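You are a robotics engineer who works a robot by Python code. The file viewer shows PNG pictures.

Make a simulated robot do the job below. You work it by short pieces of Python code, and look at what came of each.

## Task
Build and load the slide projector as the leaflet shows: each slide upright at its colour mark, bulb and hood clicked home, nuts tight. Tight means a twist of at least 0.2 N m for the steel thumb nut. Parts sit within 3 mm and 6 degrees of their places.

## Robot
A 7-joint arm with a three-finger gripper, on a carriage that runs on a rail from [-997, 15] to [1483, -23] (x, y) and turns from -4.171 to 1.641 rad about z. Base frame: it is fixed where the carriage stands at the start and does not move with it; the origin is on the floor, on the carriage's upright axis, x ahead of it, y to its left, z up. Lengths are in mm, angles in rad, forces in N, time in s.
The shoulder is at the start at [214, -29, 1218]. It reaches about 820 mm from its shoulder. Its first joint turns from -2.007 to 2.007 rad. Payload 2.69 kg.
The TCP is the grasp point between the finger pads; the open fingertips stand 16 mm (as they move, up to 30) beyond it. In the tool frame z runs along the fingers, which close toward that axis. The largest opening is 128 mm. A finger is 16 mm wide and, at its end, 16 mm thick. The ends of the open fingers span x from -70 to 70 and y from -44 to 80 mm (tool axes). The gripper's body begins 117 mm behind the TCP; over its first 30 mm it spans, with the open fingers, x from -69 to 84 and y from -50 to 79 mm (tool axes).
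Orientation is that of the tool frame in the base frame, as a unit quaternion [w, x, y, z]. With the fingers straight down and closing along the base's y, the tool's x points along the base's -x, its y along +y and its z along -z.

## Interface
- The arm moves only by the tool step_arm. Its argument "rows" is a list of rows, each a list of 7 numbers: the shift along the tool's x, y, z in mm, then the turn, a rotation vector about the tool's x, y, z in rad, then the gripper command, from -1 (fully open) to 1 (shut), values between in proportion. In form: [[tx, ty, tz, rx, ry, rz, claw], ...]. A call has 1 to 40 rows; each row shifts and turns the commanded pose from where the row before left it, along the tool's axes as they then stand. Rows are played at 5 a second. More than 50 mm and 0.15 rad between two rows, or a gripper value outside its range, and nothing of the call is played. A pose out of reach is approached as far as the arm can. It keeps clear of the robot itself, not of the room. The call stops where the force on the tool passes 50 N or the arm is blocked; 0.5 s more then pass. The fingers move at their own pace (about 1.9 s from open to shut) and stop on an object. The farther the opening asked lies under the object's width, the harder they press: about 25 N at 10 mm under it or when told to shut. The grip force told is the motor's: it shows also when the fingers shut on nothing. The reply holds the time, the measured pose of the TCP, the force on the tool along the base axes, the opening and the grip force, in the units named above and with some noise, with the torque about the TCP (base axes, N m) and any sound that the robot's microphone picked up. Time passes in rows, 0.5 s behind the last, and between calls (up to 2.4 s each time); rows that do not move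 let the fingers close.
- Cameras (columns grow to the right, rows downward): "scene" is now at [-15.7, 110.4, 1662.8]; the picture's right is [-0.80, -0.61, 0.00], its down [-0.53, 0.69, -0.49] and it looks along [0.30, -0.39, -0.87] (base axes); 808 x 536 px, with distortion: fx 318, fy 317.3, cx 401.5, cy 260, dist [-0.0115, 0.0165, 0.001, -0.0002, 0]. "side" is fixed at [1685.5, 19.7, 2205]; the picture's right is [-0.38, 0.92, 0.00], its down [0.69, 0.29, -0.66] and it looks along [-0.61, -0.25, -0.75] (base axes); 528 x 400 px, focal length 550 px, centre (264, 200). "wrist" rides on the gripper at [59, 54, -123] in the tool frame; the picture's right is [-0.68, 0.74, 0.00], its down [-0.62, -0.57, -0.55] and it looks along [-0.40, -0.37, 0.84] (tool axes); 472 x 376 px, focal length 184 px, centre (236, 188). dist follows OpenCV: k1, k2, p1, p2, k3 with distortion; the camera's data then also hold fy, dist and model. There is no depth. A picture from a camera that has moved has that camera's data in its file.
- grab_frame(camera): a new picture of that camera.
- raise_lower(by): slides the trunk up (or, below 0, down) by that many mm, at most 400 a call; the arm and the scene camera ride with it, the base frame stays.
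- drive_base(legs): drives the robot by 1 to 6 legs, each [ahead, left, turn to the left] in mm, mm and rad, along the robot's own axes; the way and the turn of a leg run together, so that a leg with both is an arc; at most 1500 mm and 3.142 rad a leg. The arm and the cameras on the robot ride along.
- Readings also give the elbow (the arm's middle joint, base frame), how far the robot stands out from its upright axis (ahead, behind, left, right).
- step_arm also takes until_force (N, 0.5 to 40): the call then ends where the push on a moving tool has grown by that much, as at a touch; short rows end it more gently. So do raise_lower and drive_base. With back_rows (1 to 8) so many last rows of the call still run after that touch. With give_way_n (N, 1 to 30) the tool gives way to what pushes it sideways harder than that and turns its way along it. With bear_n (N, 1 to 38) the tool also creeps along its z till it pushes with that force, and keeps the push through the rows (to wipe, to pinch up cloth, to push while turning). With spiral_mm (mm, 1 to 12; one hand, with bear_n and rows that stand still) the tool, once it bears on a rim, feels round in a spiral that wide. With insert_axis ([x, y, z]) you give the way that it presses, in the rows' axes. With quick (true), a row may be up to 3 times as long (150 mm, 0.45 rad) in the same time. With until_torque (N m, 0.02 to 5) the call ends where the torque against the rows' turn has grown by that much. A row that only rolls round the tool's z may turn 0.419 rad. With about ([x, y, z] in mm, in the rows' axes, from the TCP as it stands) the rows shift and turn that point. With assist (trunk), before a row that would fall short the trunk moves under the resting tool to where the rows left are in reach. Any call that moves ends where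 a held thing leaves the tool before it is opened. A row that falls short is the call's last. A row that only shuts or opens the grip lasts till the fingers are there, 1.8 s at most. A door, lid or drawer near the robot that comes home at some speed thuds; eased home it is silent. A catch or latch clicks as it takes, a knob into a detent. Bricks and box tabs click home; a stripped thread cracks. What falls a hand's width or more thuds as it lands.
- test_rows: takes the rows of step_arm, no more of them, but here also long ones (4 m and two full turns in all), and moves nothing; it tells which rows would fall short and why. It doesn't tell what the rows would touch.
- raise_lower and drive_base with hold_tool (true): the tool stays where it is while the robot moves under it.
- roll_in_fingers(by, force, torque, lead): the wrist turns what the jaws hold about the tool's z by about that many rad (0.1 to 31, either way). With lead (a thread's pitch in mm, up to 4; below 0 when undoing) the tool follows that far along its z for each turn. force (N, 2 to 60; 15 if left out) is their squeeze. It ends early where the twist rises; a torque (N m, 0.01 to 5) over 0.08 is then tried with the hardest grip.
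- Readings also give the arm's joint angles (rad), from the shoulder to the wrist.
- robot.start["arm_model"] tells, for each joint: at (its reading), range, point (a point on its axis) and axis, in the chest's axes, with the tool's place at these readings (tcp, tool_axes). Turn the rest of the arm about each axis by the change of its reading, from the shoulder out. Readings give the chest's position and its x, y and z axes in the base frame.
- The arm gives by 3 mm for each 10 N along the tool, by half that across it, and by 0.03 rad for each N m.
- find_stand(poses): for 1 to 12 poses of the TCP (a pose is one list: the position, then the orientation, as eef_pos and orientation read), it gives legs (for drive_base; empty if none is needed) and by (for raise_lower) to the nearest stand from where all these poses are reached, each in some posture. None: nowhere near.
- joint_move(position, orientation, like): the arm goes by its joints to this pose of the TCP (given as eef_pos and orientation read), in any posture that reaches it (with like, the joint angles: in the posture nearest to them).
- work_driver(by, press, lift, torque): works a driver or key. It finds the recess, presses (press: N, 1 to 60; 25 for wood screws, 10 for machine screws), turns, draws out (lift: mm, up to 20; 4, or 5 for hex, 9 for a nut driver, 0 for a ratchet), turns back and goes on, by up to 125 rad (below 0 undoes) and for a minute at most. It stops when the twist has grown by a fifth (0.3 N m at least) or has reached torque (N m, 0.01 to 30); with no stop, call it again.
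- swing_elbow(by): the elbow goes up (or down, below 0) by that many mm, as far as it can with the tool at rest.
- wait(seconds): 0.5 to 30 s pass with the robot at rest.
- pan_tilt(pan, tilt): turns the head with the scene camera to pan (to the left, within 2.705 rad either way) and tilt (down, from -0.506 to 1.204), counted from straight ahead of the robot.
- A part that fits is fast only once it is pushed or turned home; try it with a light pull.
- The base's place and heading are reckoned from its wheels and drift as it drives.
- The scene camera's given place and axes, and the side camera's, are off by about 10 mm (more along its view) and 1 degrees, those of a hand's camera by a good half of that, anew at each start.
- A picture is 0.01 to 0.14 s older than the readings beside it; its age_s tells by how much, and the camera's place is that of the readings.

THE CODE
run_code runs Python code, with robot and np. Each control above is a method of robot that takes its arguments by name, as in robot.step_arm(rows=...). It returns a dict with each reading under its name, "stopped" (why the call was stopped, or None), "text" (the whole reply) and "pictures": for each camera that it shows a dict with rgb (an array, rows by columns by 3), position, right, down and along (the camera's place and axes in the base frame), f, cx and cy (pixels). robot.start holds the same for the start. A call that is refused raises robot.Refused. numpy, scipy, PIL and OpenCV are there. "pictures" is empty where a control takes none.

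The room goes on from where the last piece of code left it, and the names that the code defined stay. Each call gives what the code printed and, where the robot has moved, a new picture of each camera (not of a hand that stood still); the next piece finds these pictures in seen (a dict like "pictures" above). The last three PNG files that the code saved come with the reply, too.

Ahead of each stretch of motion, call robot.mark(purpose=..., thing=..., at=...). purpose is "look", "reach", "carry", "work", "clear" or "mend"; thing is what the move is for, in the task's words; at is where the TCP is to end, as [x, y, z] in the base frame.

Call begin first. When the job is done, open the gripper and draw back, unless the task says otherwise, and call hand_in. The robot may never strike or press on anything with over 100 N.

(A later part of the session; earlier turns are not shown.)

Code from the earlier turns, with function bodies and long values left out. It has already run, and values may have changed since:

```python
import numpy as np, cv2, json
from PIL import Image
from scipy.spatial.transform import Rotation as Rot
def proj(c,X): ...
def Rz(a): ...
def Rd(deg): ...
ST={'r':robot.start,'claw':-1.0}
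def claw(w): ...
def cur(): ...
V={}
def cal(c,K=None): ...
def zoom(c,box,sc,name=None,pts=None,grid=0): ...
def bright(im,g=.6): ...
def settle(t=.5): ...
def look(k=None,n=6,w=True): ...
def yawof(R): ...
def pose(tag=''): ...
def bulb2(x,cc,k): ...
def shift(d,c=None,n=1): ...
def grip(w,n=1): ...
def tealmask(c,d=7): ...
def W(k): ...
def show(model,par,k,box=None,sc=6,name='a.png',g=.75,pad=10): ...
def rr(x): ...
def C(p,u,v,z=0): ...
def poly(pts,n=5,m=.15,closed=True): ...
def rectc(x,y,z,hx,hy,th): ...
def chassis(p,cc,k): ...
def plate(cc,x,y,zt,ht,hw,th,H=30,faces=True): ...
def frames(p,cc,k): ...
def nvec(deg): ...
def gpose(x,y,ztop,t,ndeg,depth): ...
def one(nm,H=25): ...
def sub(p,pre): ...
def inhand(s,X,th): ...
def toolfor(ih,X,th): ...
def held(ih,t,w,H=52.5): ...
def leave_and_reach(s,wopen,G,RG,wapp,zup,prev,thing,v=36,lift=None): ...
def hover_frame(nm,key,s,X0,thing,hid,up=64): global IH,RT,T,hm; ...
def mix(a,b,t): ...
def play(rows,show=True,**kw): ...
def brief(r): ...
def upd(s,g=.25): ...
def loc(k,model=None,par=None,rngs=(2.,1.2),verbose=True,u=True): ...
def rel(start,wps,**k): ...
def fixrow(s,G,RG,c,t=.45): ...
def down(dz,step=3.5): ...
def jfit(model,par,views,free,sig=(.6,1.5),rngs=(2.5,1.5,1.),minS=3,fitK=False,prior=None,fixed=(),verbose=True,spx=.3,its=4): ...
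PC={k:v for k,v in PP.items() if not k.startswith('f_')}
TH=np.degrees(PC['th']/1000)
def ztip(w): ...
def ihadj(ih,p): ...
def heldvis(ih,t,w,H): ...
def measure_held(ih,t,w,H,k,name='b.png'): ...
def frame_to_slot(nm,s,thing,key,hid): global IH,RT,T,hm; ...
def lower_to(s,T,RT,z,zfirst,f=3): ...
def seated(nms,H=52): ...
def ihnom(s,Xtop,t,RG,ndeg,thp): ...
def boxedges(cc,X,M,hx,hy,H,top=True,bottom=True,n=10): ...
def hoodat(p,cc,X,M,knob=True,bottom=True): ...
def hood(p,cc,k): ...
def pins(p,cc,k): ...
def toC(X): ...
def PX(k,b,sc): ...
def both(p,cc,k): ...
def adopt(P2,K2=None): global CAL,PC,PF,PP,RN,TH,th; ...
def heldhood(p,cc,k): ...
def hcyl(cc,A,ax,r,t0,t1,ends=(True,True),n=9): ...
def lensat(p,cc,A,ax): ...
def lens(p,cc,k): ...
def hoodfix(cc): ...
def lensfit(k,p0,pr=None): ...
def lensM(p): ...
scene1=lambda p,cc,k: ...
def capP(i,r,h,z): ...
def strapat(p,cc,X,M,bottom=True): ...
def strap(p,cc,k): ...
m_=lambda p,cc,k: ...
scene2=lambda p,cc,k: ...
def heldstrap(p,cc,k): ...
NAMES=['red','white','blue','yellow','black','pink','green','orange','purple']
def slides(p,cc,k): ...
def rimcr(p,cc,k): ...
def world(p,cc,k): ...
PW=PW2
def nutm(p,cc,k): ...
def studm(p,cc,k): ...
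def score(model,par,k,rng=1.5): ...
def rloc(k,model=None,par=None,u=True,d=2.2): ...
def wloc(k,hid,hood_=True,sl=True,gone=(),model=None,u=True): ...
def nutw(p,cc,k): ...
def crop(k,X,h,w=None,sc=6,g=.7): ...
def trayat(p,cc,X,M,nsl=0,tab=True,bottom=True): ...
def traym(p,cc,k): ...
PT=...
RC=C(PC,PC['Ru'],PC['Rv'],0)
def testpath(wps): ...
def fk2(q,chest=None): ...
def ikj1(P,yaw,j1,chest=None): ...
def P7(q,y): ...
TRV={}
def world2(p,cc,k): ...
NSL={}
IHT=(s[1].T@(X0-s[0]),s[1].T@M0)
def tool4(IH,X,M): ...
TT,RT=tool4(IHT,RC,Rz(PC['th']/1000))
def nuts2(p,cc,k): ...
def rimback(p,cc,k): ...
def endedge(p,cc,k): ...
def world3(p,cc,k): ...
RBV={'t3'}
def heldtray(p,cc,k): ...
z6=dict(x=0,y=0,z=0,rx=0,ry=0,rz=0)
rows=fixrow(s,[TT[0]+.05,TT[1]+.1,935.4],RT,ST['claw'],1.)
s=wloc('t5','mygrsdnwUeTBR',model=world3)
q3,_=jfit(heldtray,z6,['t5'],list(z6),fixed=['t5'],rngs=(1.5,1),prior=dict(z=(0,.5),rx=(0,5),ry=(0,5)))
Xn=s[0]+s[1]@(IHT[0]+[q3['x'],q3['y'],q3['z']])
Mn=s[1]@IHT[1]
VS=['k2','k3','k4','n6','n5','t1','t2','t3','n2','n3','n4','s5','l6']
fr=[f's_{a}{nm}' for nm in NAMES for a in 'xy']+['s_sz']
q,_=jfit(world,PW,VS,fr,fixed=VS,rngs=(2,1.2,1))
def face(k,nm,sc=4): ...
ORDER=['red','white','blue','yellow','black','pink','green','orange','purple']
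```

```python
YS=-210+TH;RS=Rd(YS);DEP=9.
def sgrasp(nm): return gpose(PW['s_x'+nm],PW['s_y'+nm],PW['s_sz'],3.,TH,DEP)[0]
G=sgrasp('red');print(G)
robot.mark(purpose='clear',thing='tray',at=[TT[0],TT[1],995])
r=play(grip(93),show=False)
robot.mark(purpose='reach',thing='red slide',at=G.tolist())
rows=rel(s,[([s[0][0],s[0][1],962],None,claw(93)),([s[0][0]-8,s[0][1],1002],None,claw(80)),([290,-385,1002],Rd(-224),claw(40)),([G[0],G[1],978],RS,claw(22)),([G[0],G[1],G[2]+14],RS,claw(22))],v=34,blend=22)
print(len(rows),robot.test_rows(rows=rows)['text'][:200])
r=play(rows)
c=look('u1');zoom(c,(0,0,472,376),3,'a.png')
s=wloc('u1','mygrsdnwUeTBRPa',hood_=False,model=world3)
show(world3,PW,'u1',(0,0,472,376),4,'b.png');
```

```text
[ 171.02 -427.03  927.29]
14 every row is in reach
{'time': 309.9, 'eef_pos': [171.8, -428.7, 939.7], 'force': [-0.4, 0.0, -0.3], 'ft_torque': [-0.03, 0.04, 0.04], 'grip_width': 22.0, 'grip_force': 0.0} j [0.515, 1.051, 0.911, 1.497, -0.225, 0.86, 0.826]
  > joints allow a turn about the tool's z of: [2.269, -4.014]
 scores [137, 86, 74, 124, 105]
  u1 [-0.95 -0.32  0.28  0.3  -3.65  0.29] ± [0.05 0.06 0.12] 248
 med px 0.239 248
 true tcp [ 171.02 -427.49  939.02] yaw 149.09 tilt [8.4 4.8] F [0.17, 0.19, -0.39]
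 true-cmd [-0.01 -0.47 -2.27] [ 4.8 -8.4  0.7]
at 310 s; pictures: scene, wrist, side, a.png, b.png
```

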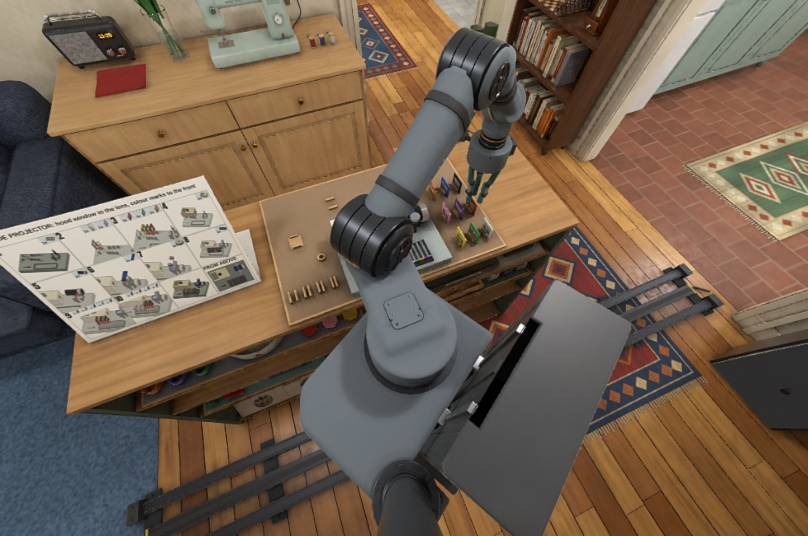

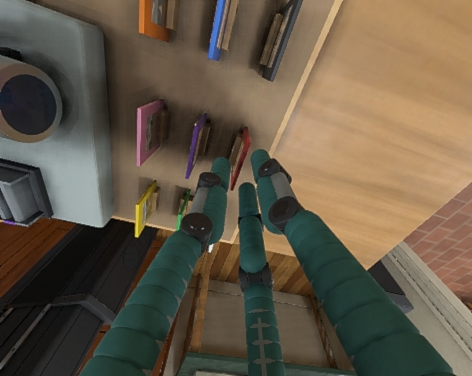

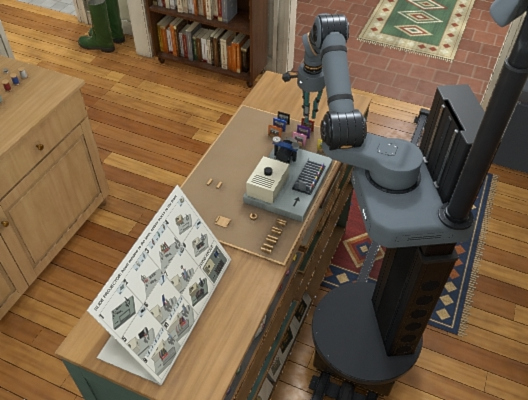

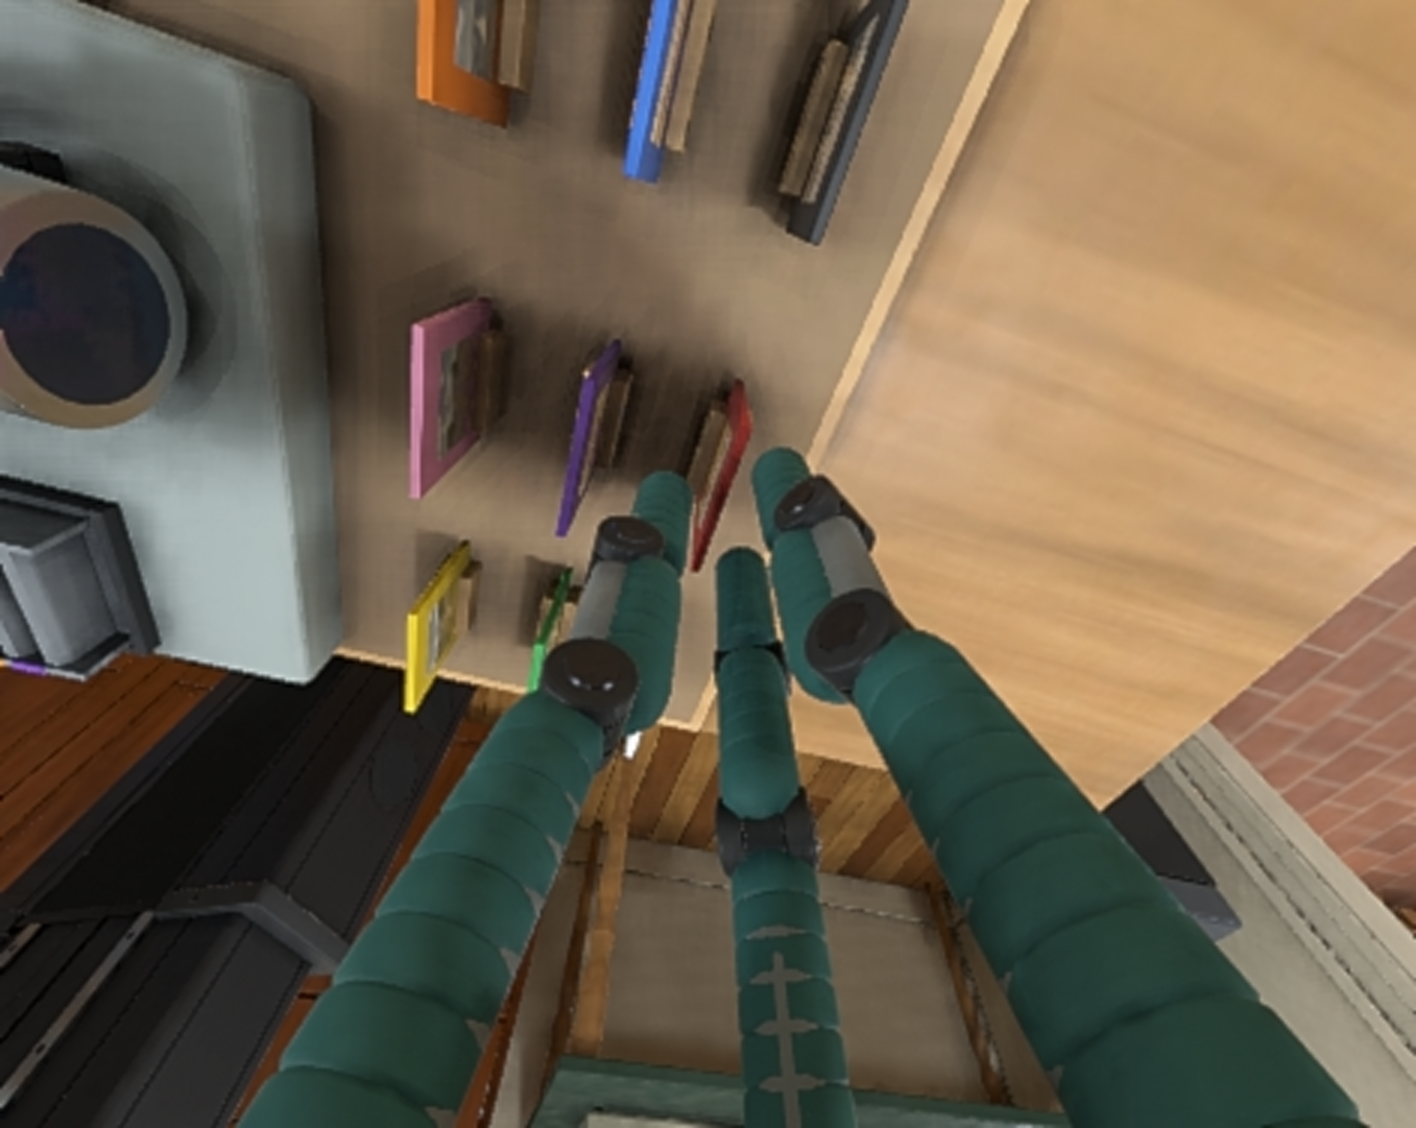

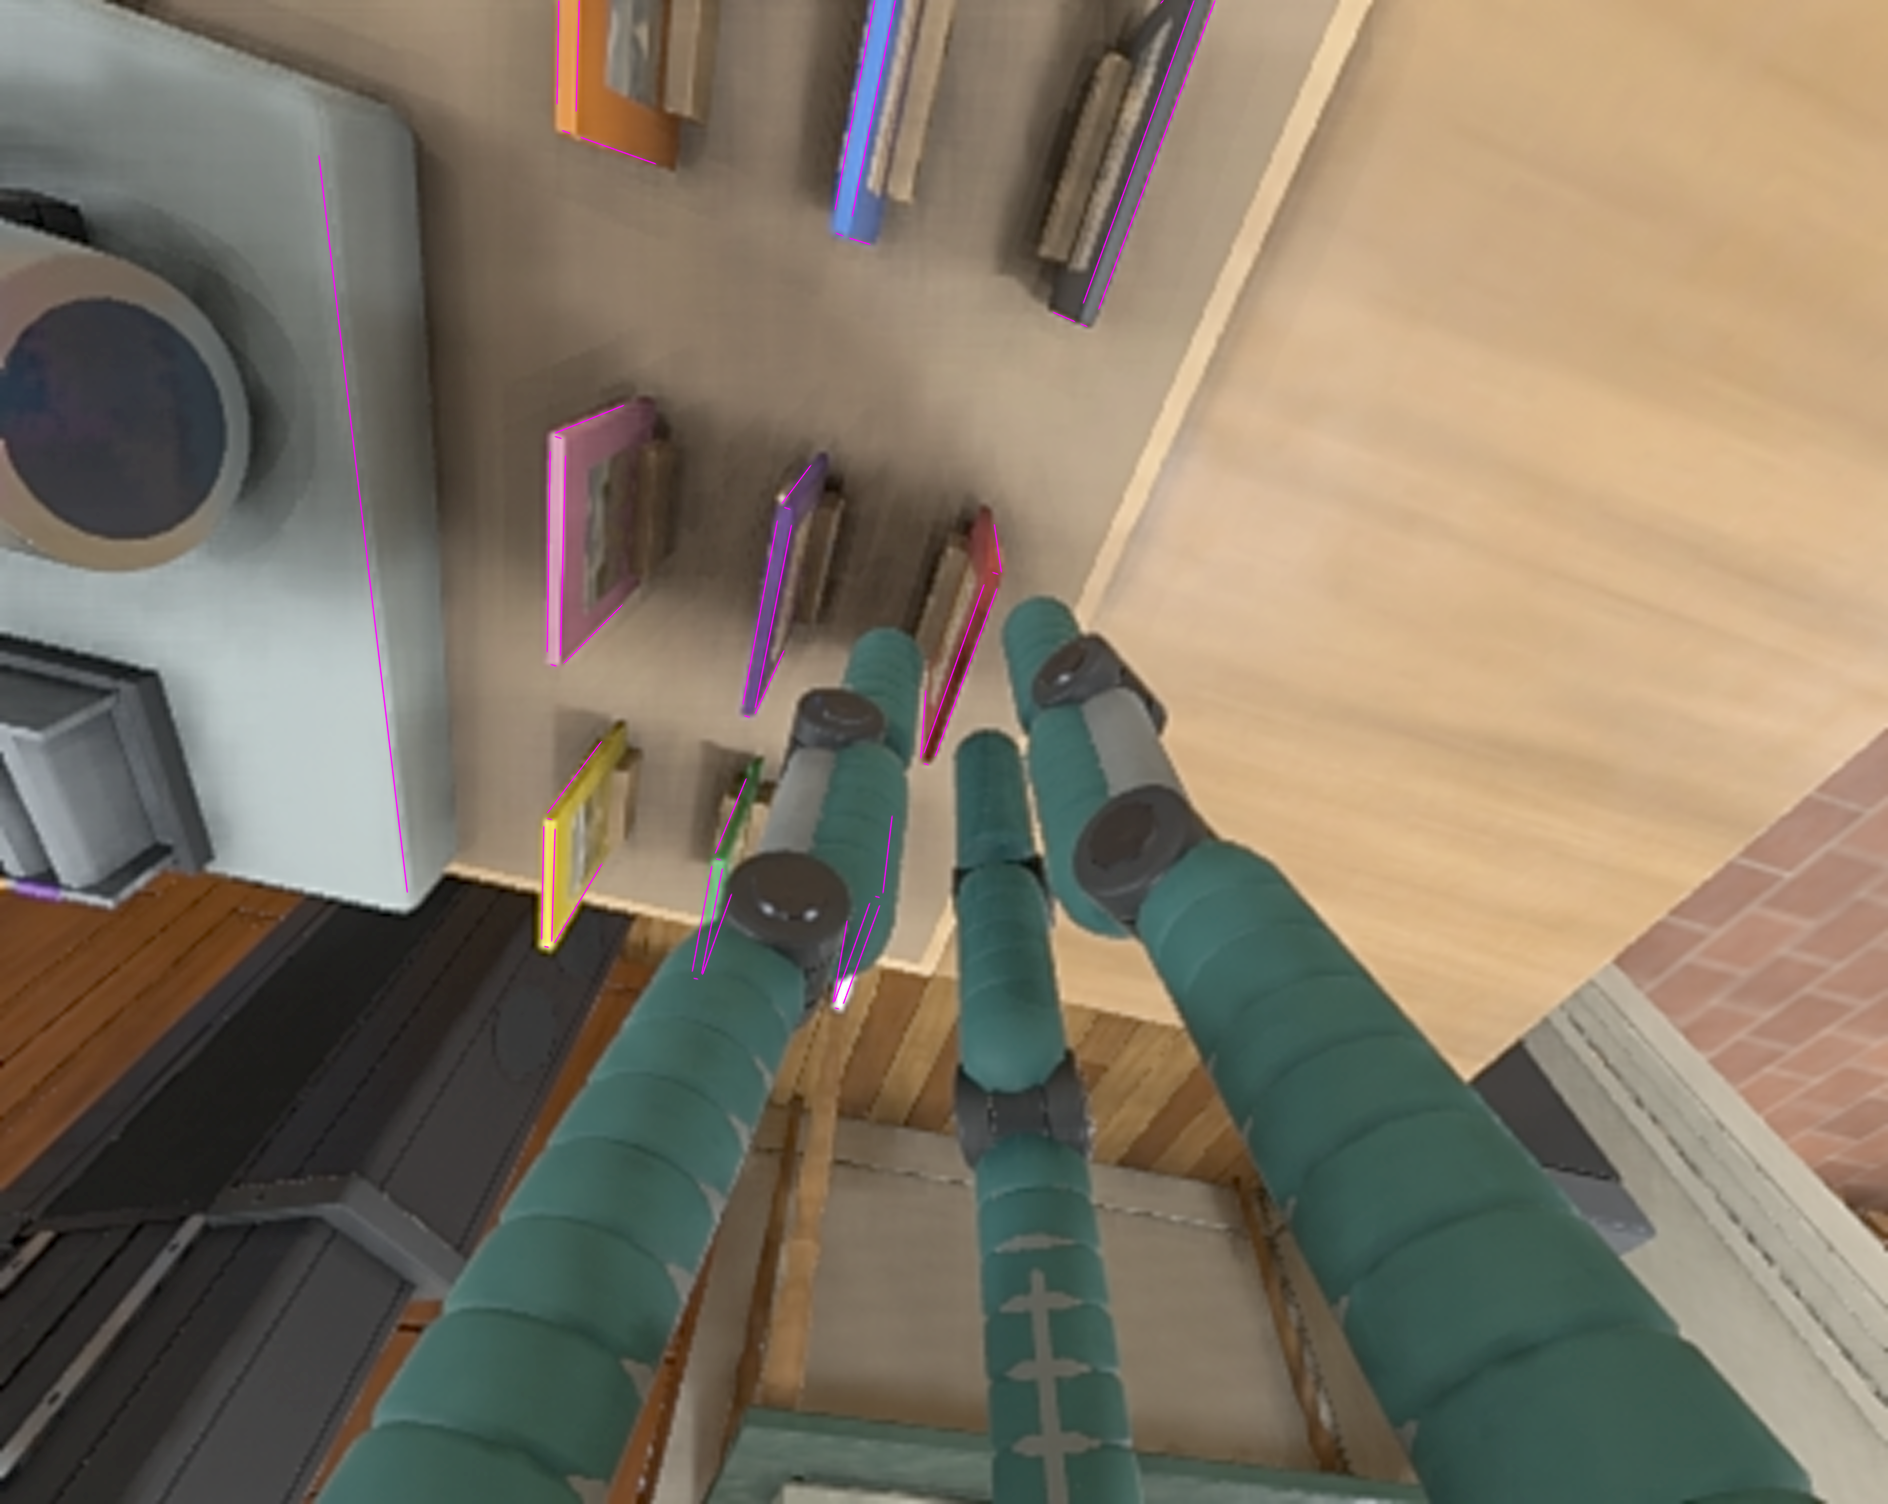

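```python
s=wloc('u1','mygrsdnwUeTBRPa',hood_=False,model=world2,u=False)
def take(s,nm,t=.8):
    G=sgrasp(nm);robot.mark(purpose='reach',thing=nm+' slide',at=G.tolist())
    rows=fixrow(s,[G[0],G[1],G[2]+7],RS,claw(20),t)+[[0,0,5,0,0,0,claw(18)],[0,0,2,0,0,0,claw(16)]]
    return play(rows+grip(12)+grip(0,2))
r=take(s,'red')
c=look('u2')
s=wloc('u2','mygrsdnwUeTBRPa',hood_=False,model=world2,gone=('red',))
IH=ihnom(s,[PW['s_xred'],PW['s_yred'],PW['s_sz']],3.,RS,TH,PC['th']/1000);print(IH[0],s[1].T@(np.array([PW['s_xred'],PW['s_yred'],PW['s_sz']])-s[0]))
IH2=measure_held(IH,2.9,49.6,50.,'u2')
```

```text
scores [135, 75, 86, 121, 100]
  u1 [-0.77 -0.3   0.41  0.11  0.9   0.21] ± [0.07 0.06 0.12] 228
 med px 0.217 228
 true tcp [ 171.2  -427.47  939.15] yaw 149.08 tilt [3.9 4.6] F [0.17, 0.19, -0.39]
{'time': 312.1, 'eef_pos': [172.0, -426.4, 927.1], 'force': [0.1, 0.5, 0.6], 'ft_torque': [0.0, -0.01, 0.03], 'grip_width': 8.0, 'grip_force': 24.9} j [0.506, 1.065, 0.937, 1.503, -0.208, 0.817, 0.829]
  > mean force: [-0.13, 0.18, 0.17]
  > joints allow a turn about the tool's z of: [2.269, -4.014]
 scores [38, 46, 118, 49, 62]
  u2 [-1.52  0.15 -0.32 -0.18  0.33  1.22] ± [0.05 0.06 0.14] 204
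 med px 0.214 204
 true tcp [ 170.99 -426.54  927.15] yaw 149.10 tilt [ 0.2 -1.7] F [-0.27, 0.08, 0.1]
 true-cmd [ 0.12  0.25 -1.4 ] [ 1.  -1.6  1.2]
[ 2.97 -1.19 18.67] [ 3.01 -1.21 18.67]
dn=0.05±0.14 dl=-0.04±0.24 dz=-0.10±0.55 rn=0.11±4.56 rl=8.46±3.06 rz=4.65±4.25
 med px 0.125 33
at 313 s; pictures: scene, wrist, side, b.png
```

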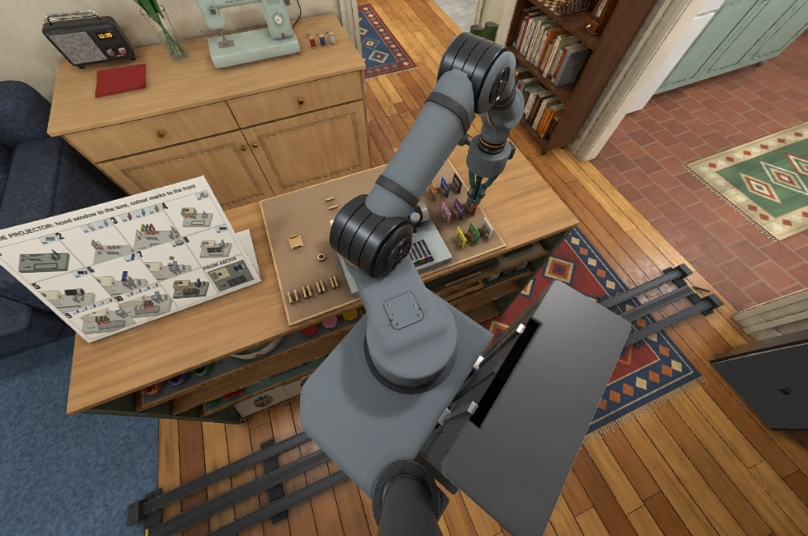

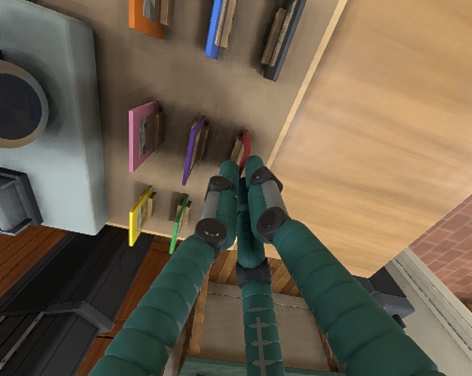

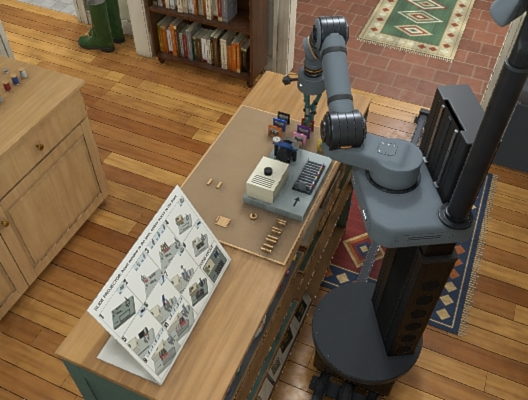

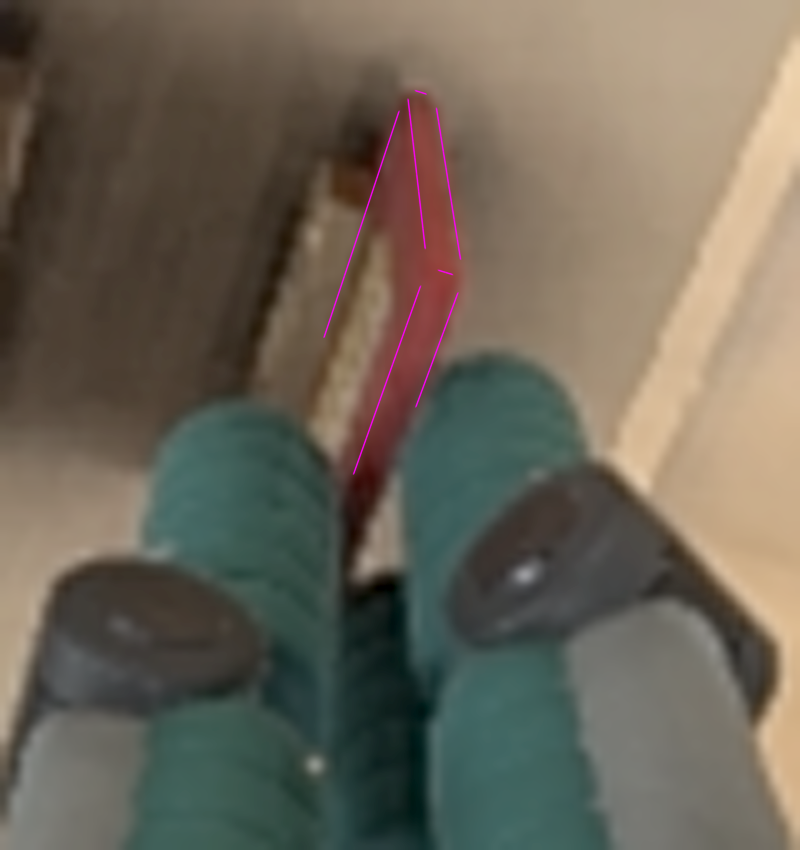

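```python
PW.update(t1x=437.9,t1y=-329.04,t1z=PC['Z'],t1a=-17.3);PT['a0']=-.1
def slot(i,ztop): 
    M=Rz(PW['t1a']/1000);X=np.array([PW['t1x'],PW['t1y'],0])+M@[PT['a0']+(4-i)*PT['pt'],0,0];X[2]=ztop;return X
ZH=PC['Z']+26+50   # slide top when its foot is level with the walls' top
def carry(s,nm,IH,gap=5.):
    i=ORDER.index(nm);T,RT=toolfor(IH,slot(i,ZH+gap),PW['t1a']/1000);p=s[0]
    robot.mark(purpose='carry',thing=nm+' slide',at=[T[0],T[1],T[2]-20])
    wp=[([p[0],p[1],994],None,None)]
    if p[1]<-380: wp.append(([300,-345,1008],RT,None))
    wp+=[([T[0]-2,T[1],1014],RT,None),(T,RT,None)]
    rows=rel(s,wp,v=36,blend=26);t=robot.test_rows(rows=rows)['text'];print(len(rows),t[:200])
    assert t.startswith('every')
    return play(rows)
r=carry(s,'red',IH)
c=look('u3');zoom(c,(0,0,472,376),3,'a.png')
TRV['u3']='t1';RBV.add('u3')
def world4(p,cc,k):
    out=world2(p,cc,k)+nuts2(p,cc,k)
    if k in RBV: out+=rimback(p,cc,k)
    return out
s=wloc('u3','mygrsdnwUeTBR',model=world4,gone=('red',))
show(world4,PW,'u3',(0,0,472,300),4,'c.png');
IH2=measure_held(IH,2.9,49.6,50.,'u3')
```

```text
15 every row is in reach
{'time': 316.1, 'eef_pos': [483.9, -329.1, 989.9], 'force': [0.4, 0.6, 0.1], 'ft_torque': [-0.02, -0.01, -0.01], 'grip_width': 8.0, 'grip_force': 25.0} j [-0.201, 1.546, 0.283, 2.534, -0.08, 0.375, 1.164]
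  > joints allow a turn about the tool's z of: [1.745, -4.189]
 scores [276, 174, 274, 277, 149]
  u3 [-0.44  1.59 -0.79 -1.17  1.21  0.5 ] ± [0.04 0.06 0.08] 442
 med px 0.165 442
 true tcp [ 484.18 -328.84  988.58] yaw 149.05 tilt [ 0.1 -3.9] F [0.2, 0.52, -0.03]
 true-cmd [-0.71  0.52  0.06] [-2.1 -0.2  0.6]
dn=0.02±0.14 dl=-0.18±0.19 dz=0.03±0.54 rn=-2.14±3.45 rl=-6.62±2.79 rz=1.94±4.17
 med px 0.107 35
at 317 s; pictures: scene, wrist, side, a.png, c.png, b.png
```

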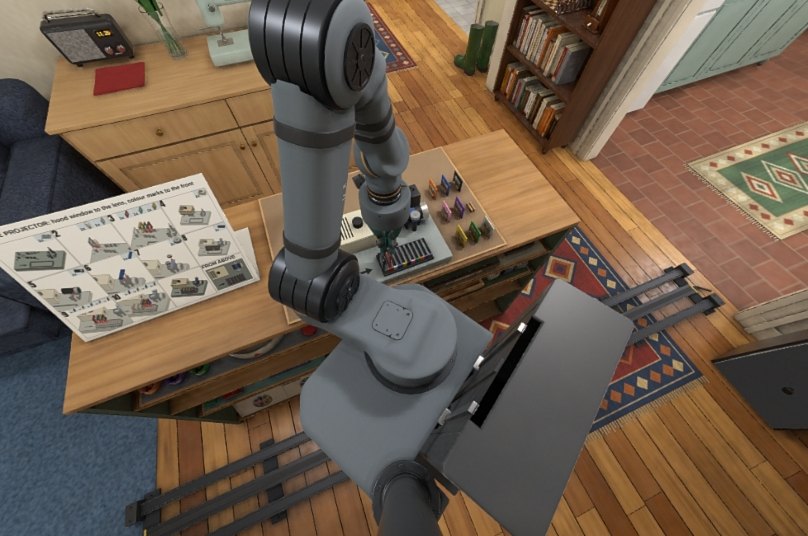

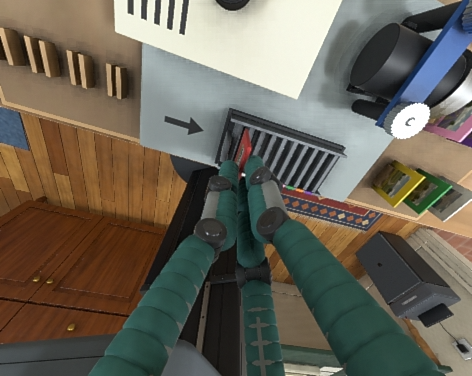

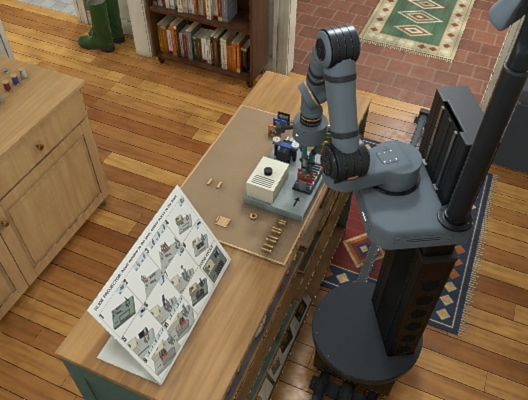

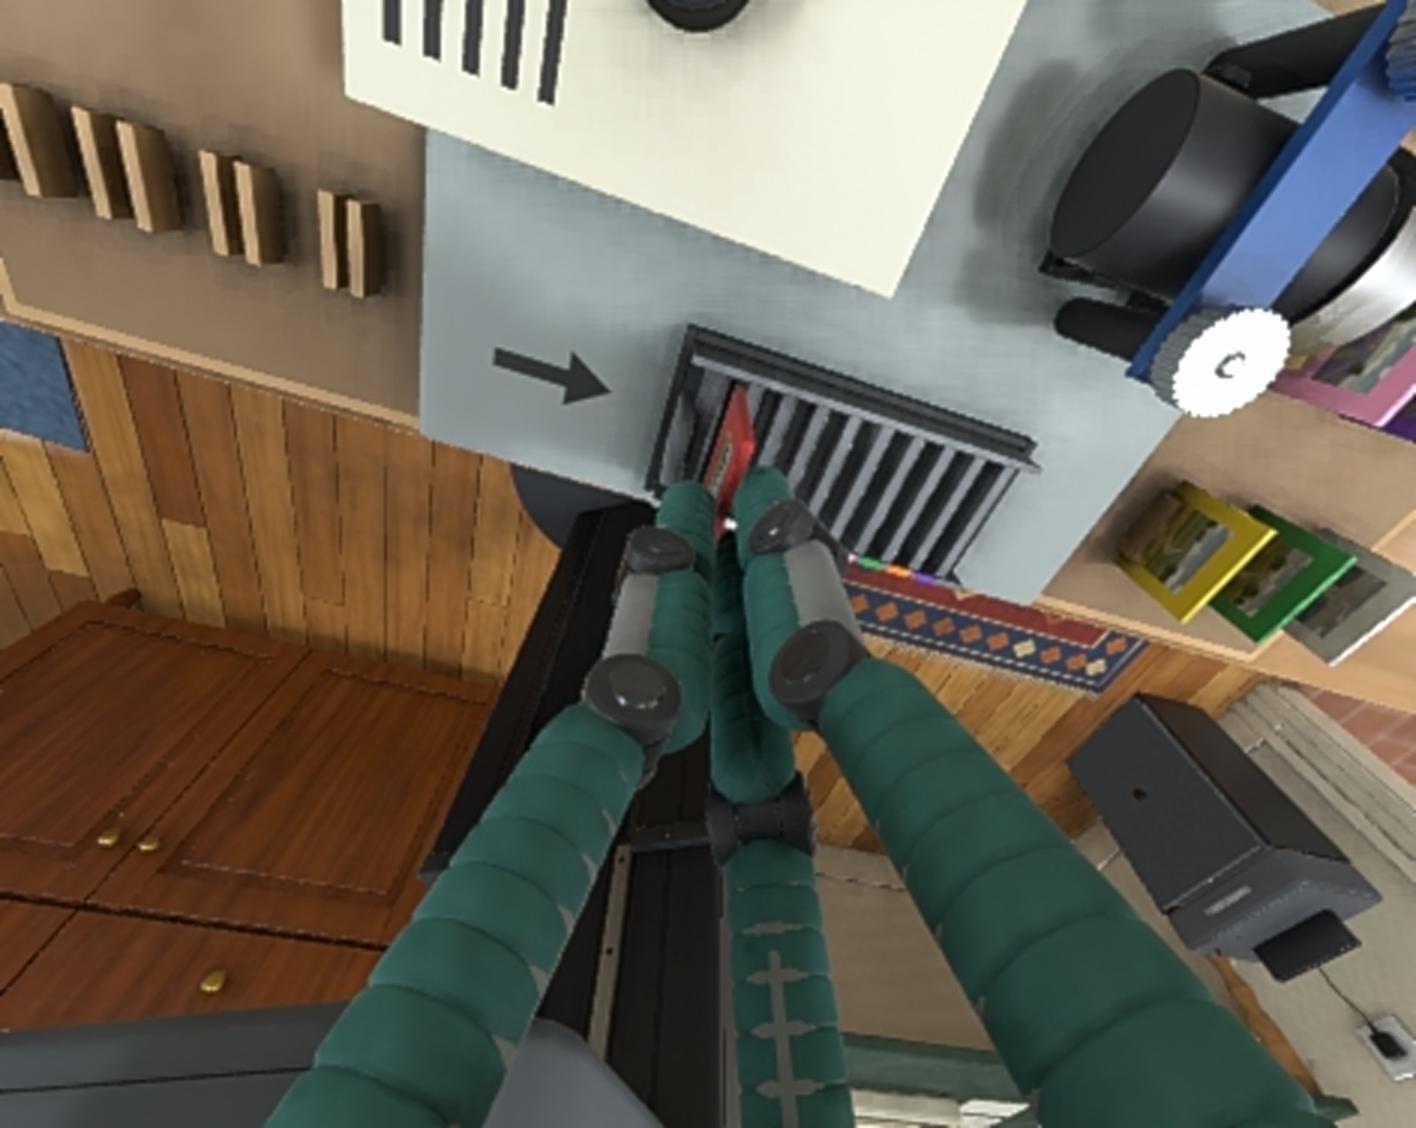

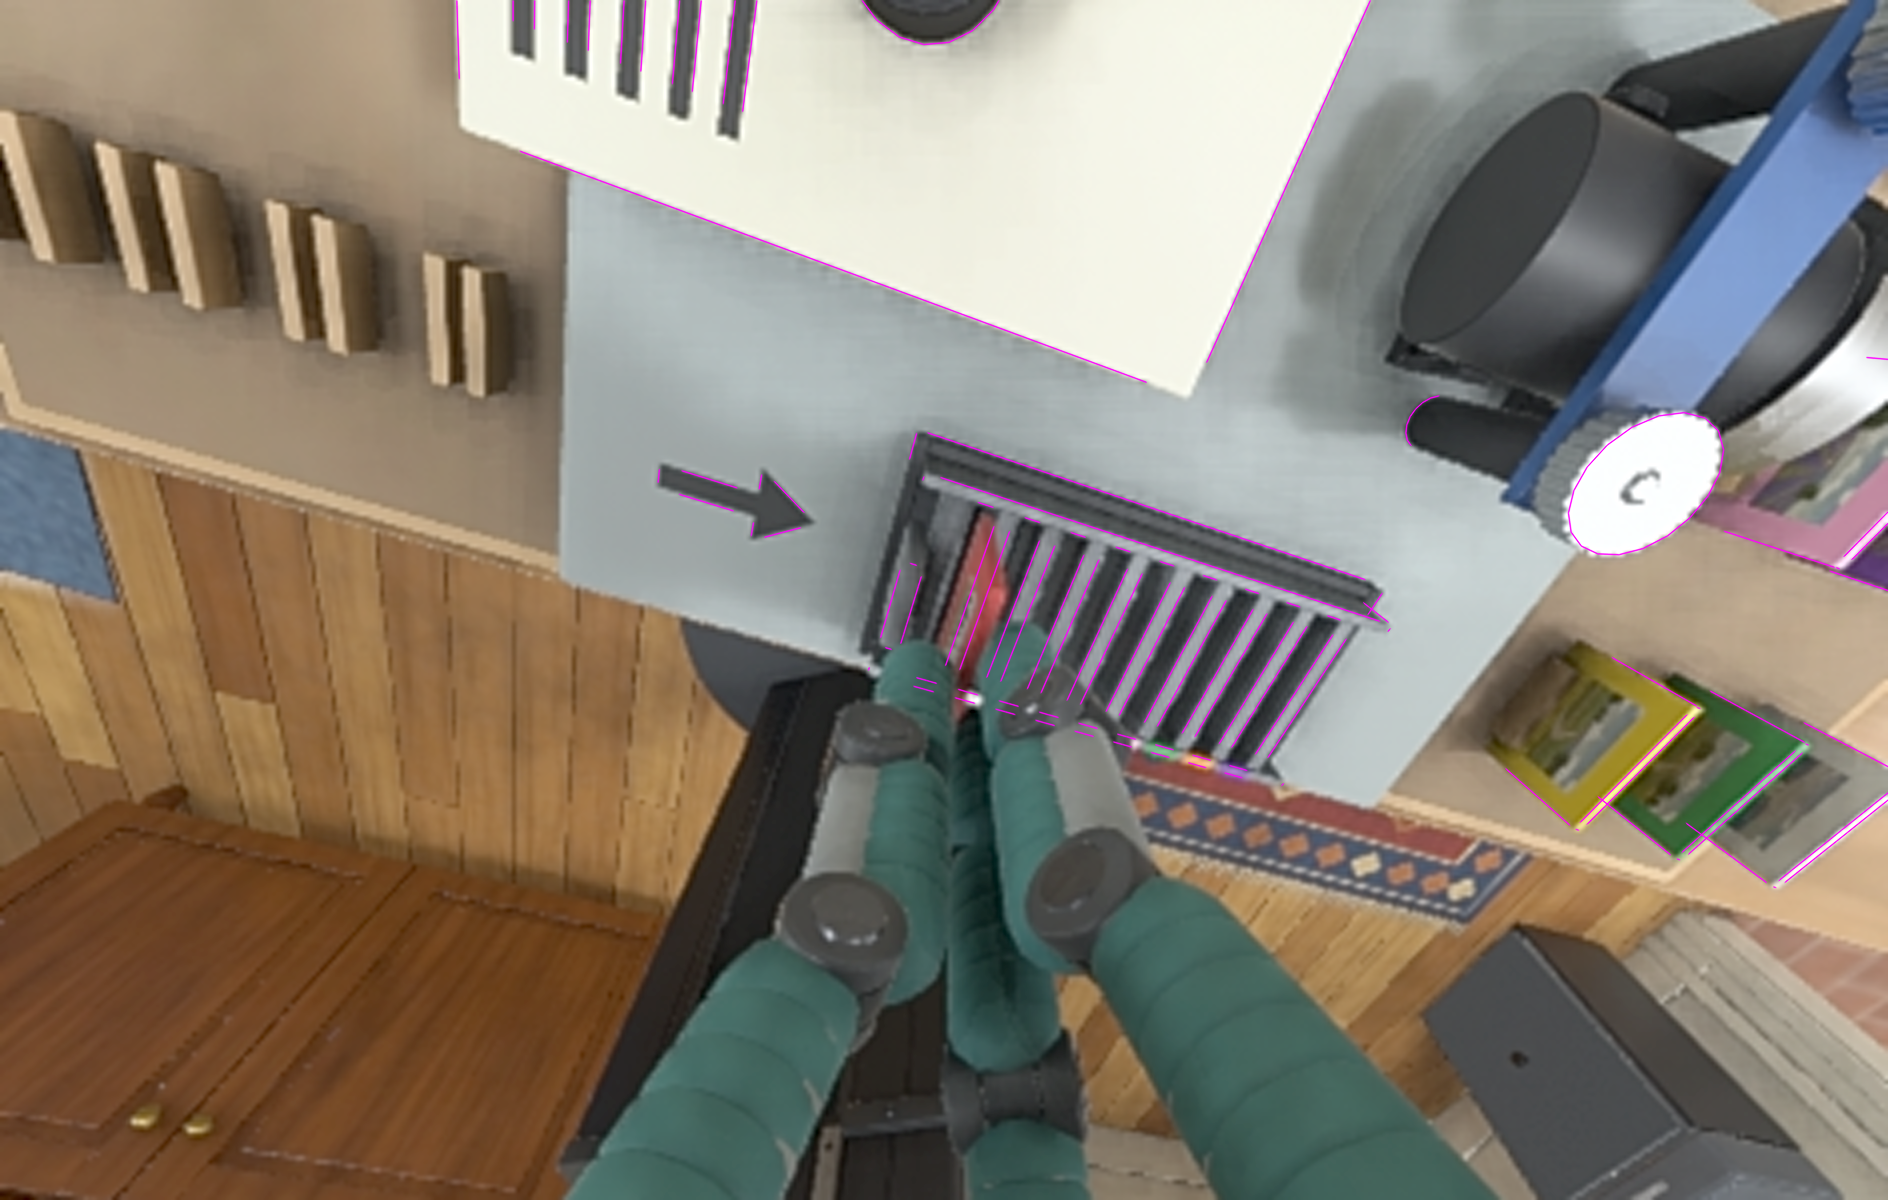

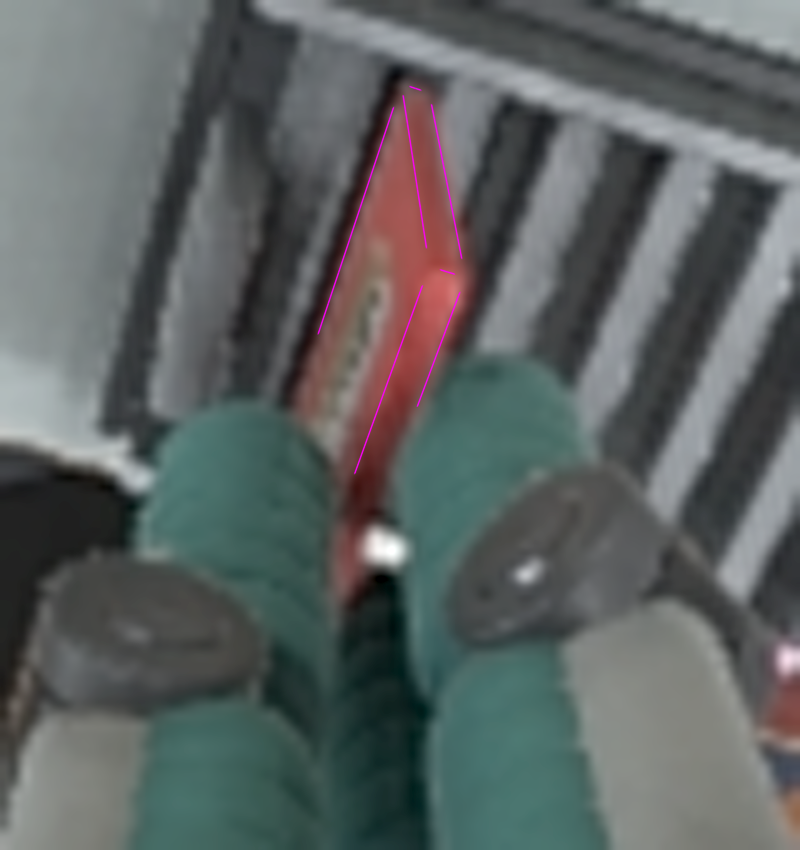

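```python
q,_=jfit(world4,PW,['u3'],['t1x','t1y','t1z','t1a'],sig=(1.2,2),rngs=(1.3,1))
q,_=jfit(world4,PW,['u3'],['t1x','t1y','t1a'],sig=(1.2,2),rngs=(1.3,1))
for n_ in ['t1x','t1y','t1a']:PW[n_]=q[n_]
c=W('u3');s=(c['tp'],c['tR']);print(s[0],RC)
def foot(s,IH,i):
    X=s[0]+s[1]@IH[0];M=s[1]@IH[1];Mt=Rz(PW['t1a']/1000);F=X-M[:,2]*50
    print(' top',Mt.T@(X-slot(i,ZH)),'foot',Mt.T@(F-slot(i,ZH-50)),'rot',(Rot.from_matrix(Mt.T@M).as_rotvec()*1000).round(1));return X
foot(s,IH,0);foot(s,IH2,0);
```

```text
t1x=437.41±0.10 t1y=-328.81±0.07 t1z=888.56±0.19 t1a=-18.05±1.11
  u3 [-0.71  1.56 -0.48 -0.52 -0.31  0.57] ± [0.06 0.06 0.09] 443
 med px 0.151 443
t1x=437.53±0.06 t1y=-328.88±0.06 t1a=-18.13±1.11
  u3 [-0.72  1.54 -0.44 -0.3  -0.35  0.57] ± [0.06 0.06 0.08] 442
 med px 0.151 442
[ 483.91 -328.89  988.92] [ 437.33 -329.07  888.85]
 top [-0.58  0.33  5.41] foot [-0.49  0.27  5.41] rot [-1.2 -1.7  1.5]
 top [-0.56  0.15  5.44] foot [-0.14 -0.02  5.45] rot [-3.4 -8.4  3.5]
at 317 s; pictures: none, as the robot has not moved
```

```python
def ihmix(a,b,t=.6): return mix(a,b,t)
def insert(s,nm,IH,ztop,t=.6,f=2.5):
    i=ORDER.index(nm);T,RT=toolfor(IH,slot(i,ZH+2.2),PW['t1a']/1000)
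    robot.mark(purpose='carry',thing=nm+' slide',at=[T[0],T[1],T[2]-(ZH+2.2-ztop)])
    rows=fixrow(s,T,RT,ST['claw'],t);D=ZH+2.2-ztop
    return play(rows+down(4,2)+down(D-6,3.2)+down(2,2),until_force=f)
IH=ihmix(IH,IH2)
r=insert(s,'red',IH,938.5)
c=look('u4');TRV['u4']='t1';RBV.add('u4')
s=wloc('u4','mygrsdnwUeTBR',model=world4,gone=('red',))
X=foot(s,IH,0);print('top z',X[2]);zoom(c,(190,100,310,210),9,'b.png');
```

```text
{'time': 319.5, 'eef_pos': [485.5, -330.4, 960.6], 'force': [0.6, 0.2, 0.4], 'ft_torque': [-0.04, -0.01, -0.02], 'grip_width': 7.6, 'grip_force': 24.8} j [-0.232, 1.564, 0.405, 2.541, -0.075, 0.222, 1.25]
  > joints allow a turn about the tool's z of: [1.745, -4.189]
  > stopped in row 12: the force on the tool changed by as much as was asked; the commanded pose now lies on the row's line, as far along as the tool got
 scores [261, 253, 136, 261, 153]
  u4 [ 0.29  1.34  0.15 -1.51 -0.33  1.21] ± [0.04 0.04 0.07] 379
 med px 0.147 379
 true tcp [ 485.39 -328.87  961.29] yaw 149.05 tilt [-5.4 -0.1] F [0.05, 0.0, 0.53]
 top [  0.79   0.31 -22.23] foot [  0.71   0.33 -22.23] rot [0.2 1.4 2.7]
top z 942.6212859925625
at 320 s; pictures: scene, wrist, side, b.png
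```

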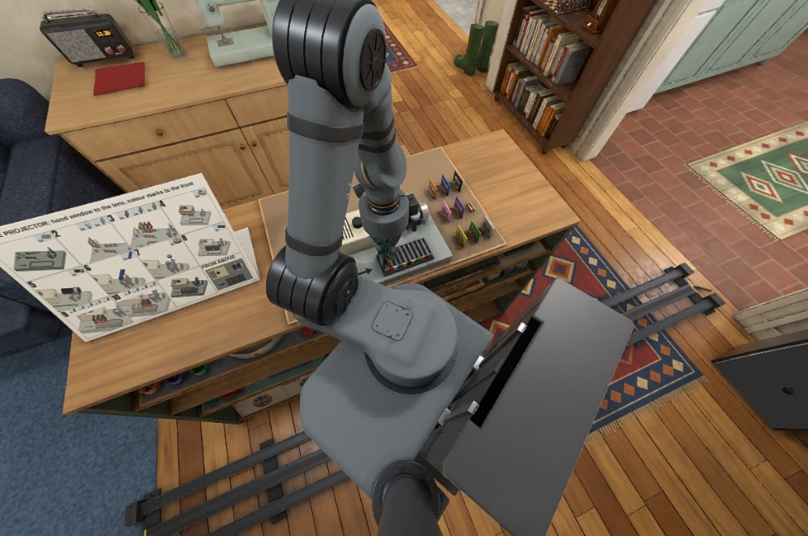

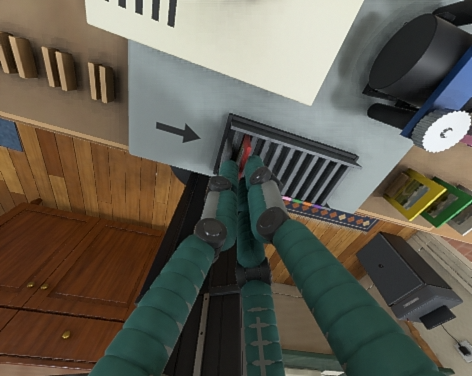

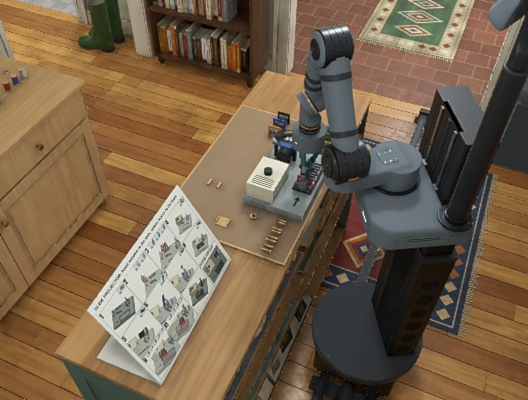

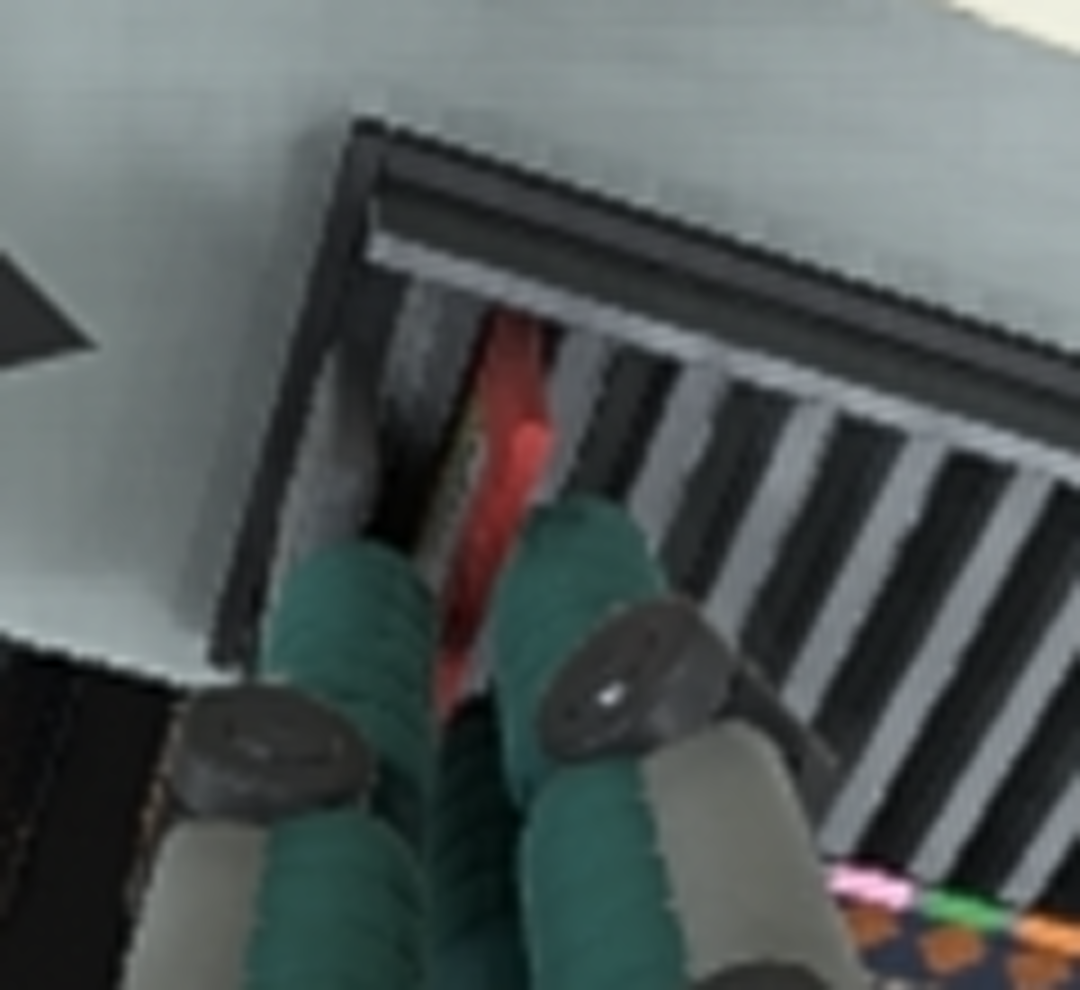

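```python
ZS=942.7;GN=['red']
def seatedm(p,cc,k):
    out=[]
    for i in range(NSL.get(k,0)):
        nm=ORDER[i];X=slot(i,ZS);out+=plate(cc,X[0]+p.get('qx'+nm,0),X[1]+p.get('qy'+nm,0),ZS+p.get('qz'+nm,0),1.45,24.8,PW['t1a']/1000,H=22)
    return out
def goto_slide(s,nm,prev):
    p=s[0];G=sgrasp(nm)
    robot.mark(purpose='clear',thing=prev+' slide',at=[p[0],p[1],988])
    play(shift([0,0,0],claw(15)),show=False)
    robot.mark(purpose='reach',thing=nm+' slide',at=G.tolist())
    wp=[([p[0],p[1],990],None,claw(16))]
    if G[1]<-380: wp.append(([310,-350,996],RS,claw(22)))
    wp+=[([G[0],G[1],976],RS,claw(22)),([G[0],G[1],G[2]+15],RS,claw(22))]
    rows=rel(s,wp,v=38,blend=22);t=robot.test_rows(rows=rows)['text'];print(len(rows),t[:200]);assert t.startswith('every')
    r=play(rows);assert not r['stopped']
    k=nm+'1';look(k);TRV[k]='t1';NSL[k]=len(GN)
    return wloc(k,'mygrsdnwUeTBRPa',hood_=False,model=world2,gone=tuple(GN))
s=goto_slide(s,'white','red')
show(world2,PW,'white1',(0,0,472,376),4,'b.png');
fr=['s_xwhite','s_ywhite'];q,_=jfit(world2,PW,['white1'],fr,sig=(1.2,2),rngs=(1.3,1));print(PW['s_xwhite'],PW['s_ywhite'])
```

```text
13 every row is in reach
{'time': 324.0, 'eef_pos': [171.9, -331.3, 941.9], 'force': [0.5, -0.3, -0.4], 'ft_torque': [-0.03, 0.01, -0.01], 'grip_width': 21.6, 'grip_force': 0.1} j [0.377, 1.415, 0.862, 1.621, -0.197, 0.766, 0.621]
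  > joints allow a turn about the tool's z of: [2.443, -3.84]
 scores [78, 41, 75, 40, 46]
  white1 [-0.77 -0.31 -0.32 -1.32  1.15 -1.21] ± [0.08 0.11 0.16] 134
 med px 0.184 134
 true tcp [ 171.68 -331.09  941.37] yaw 149.06 tilt [-3.3 -0.8] F [-0.01, 0.25, -0.24]
 true-cmd [-1.06  0.89 -0.92] [-0.8  3.3  0.1]
s_xwhite=175.73±0.11 s_ywhite=-332.45±0.18
  white1 [-0.85 -0.43 -0.25 -1.22  0.76 -0.43] ± [0.08 0.11 0.19] 138
 med px 0.163 138
175.9097330331268 -332.0346015155637
at 324 s; pictures: scene, wrist, side, b.png
```

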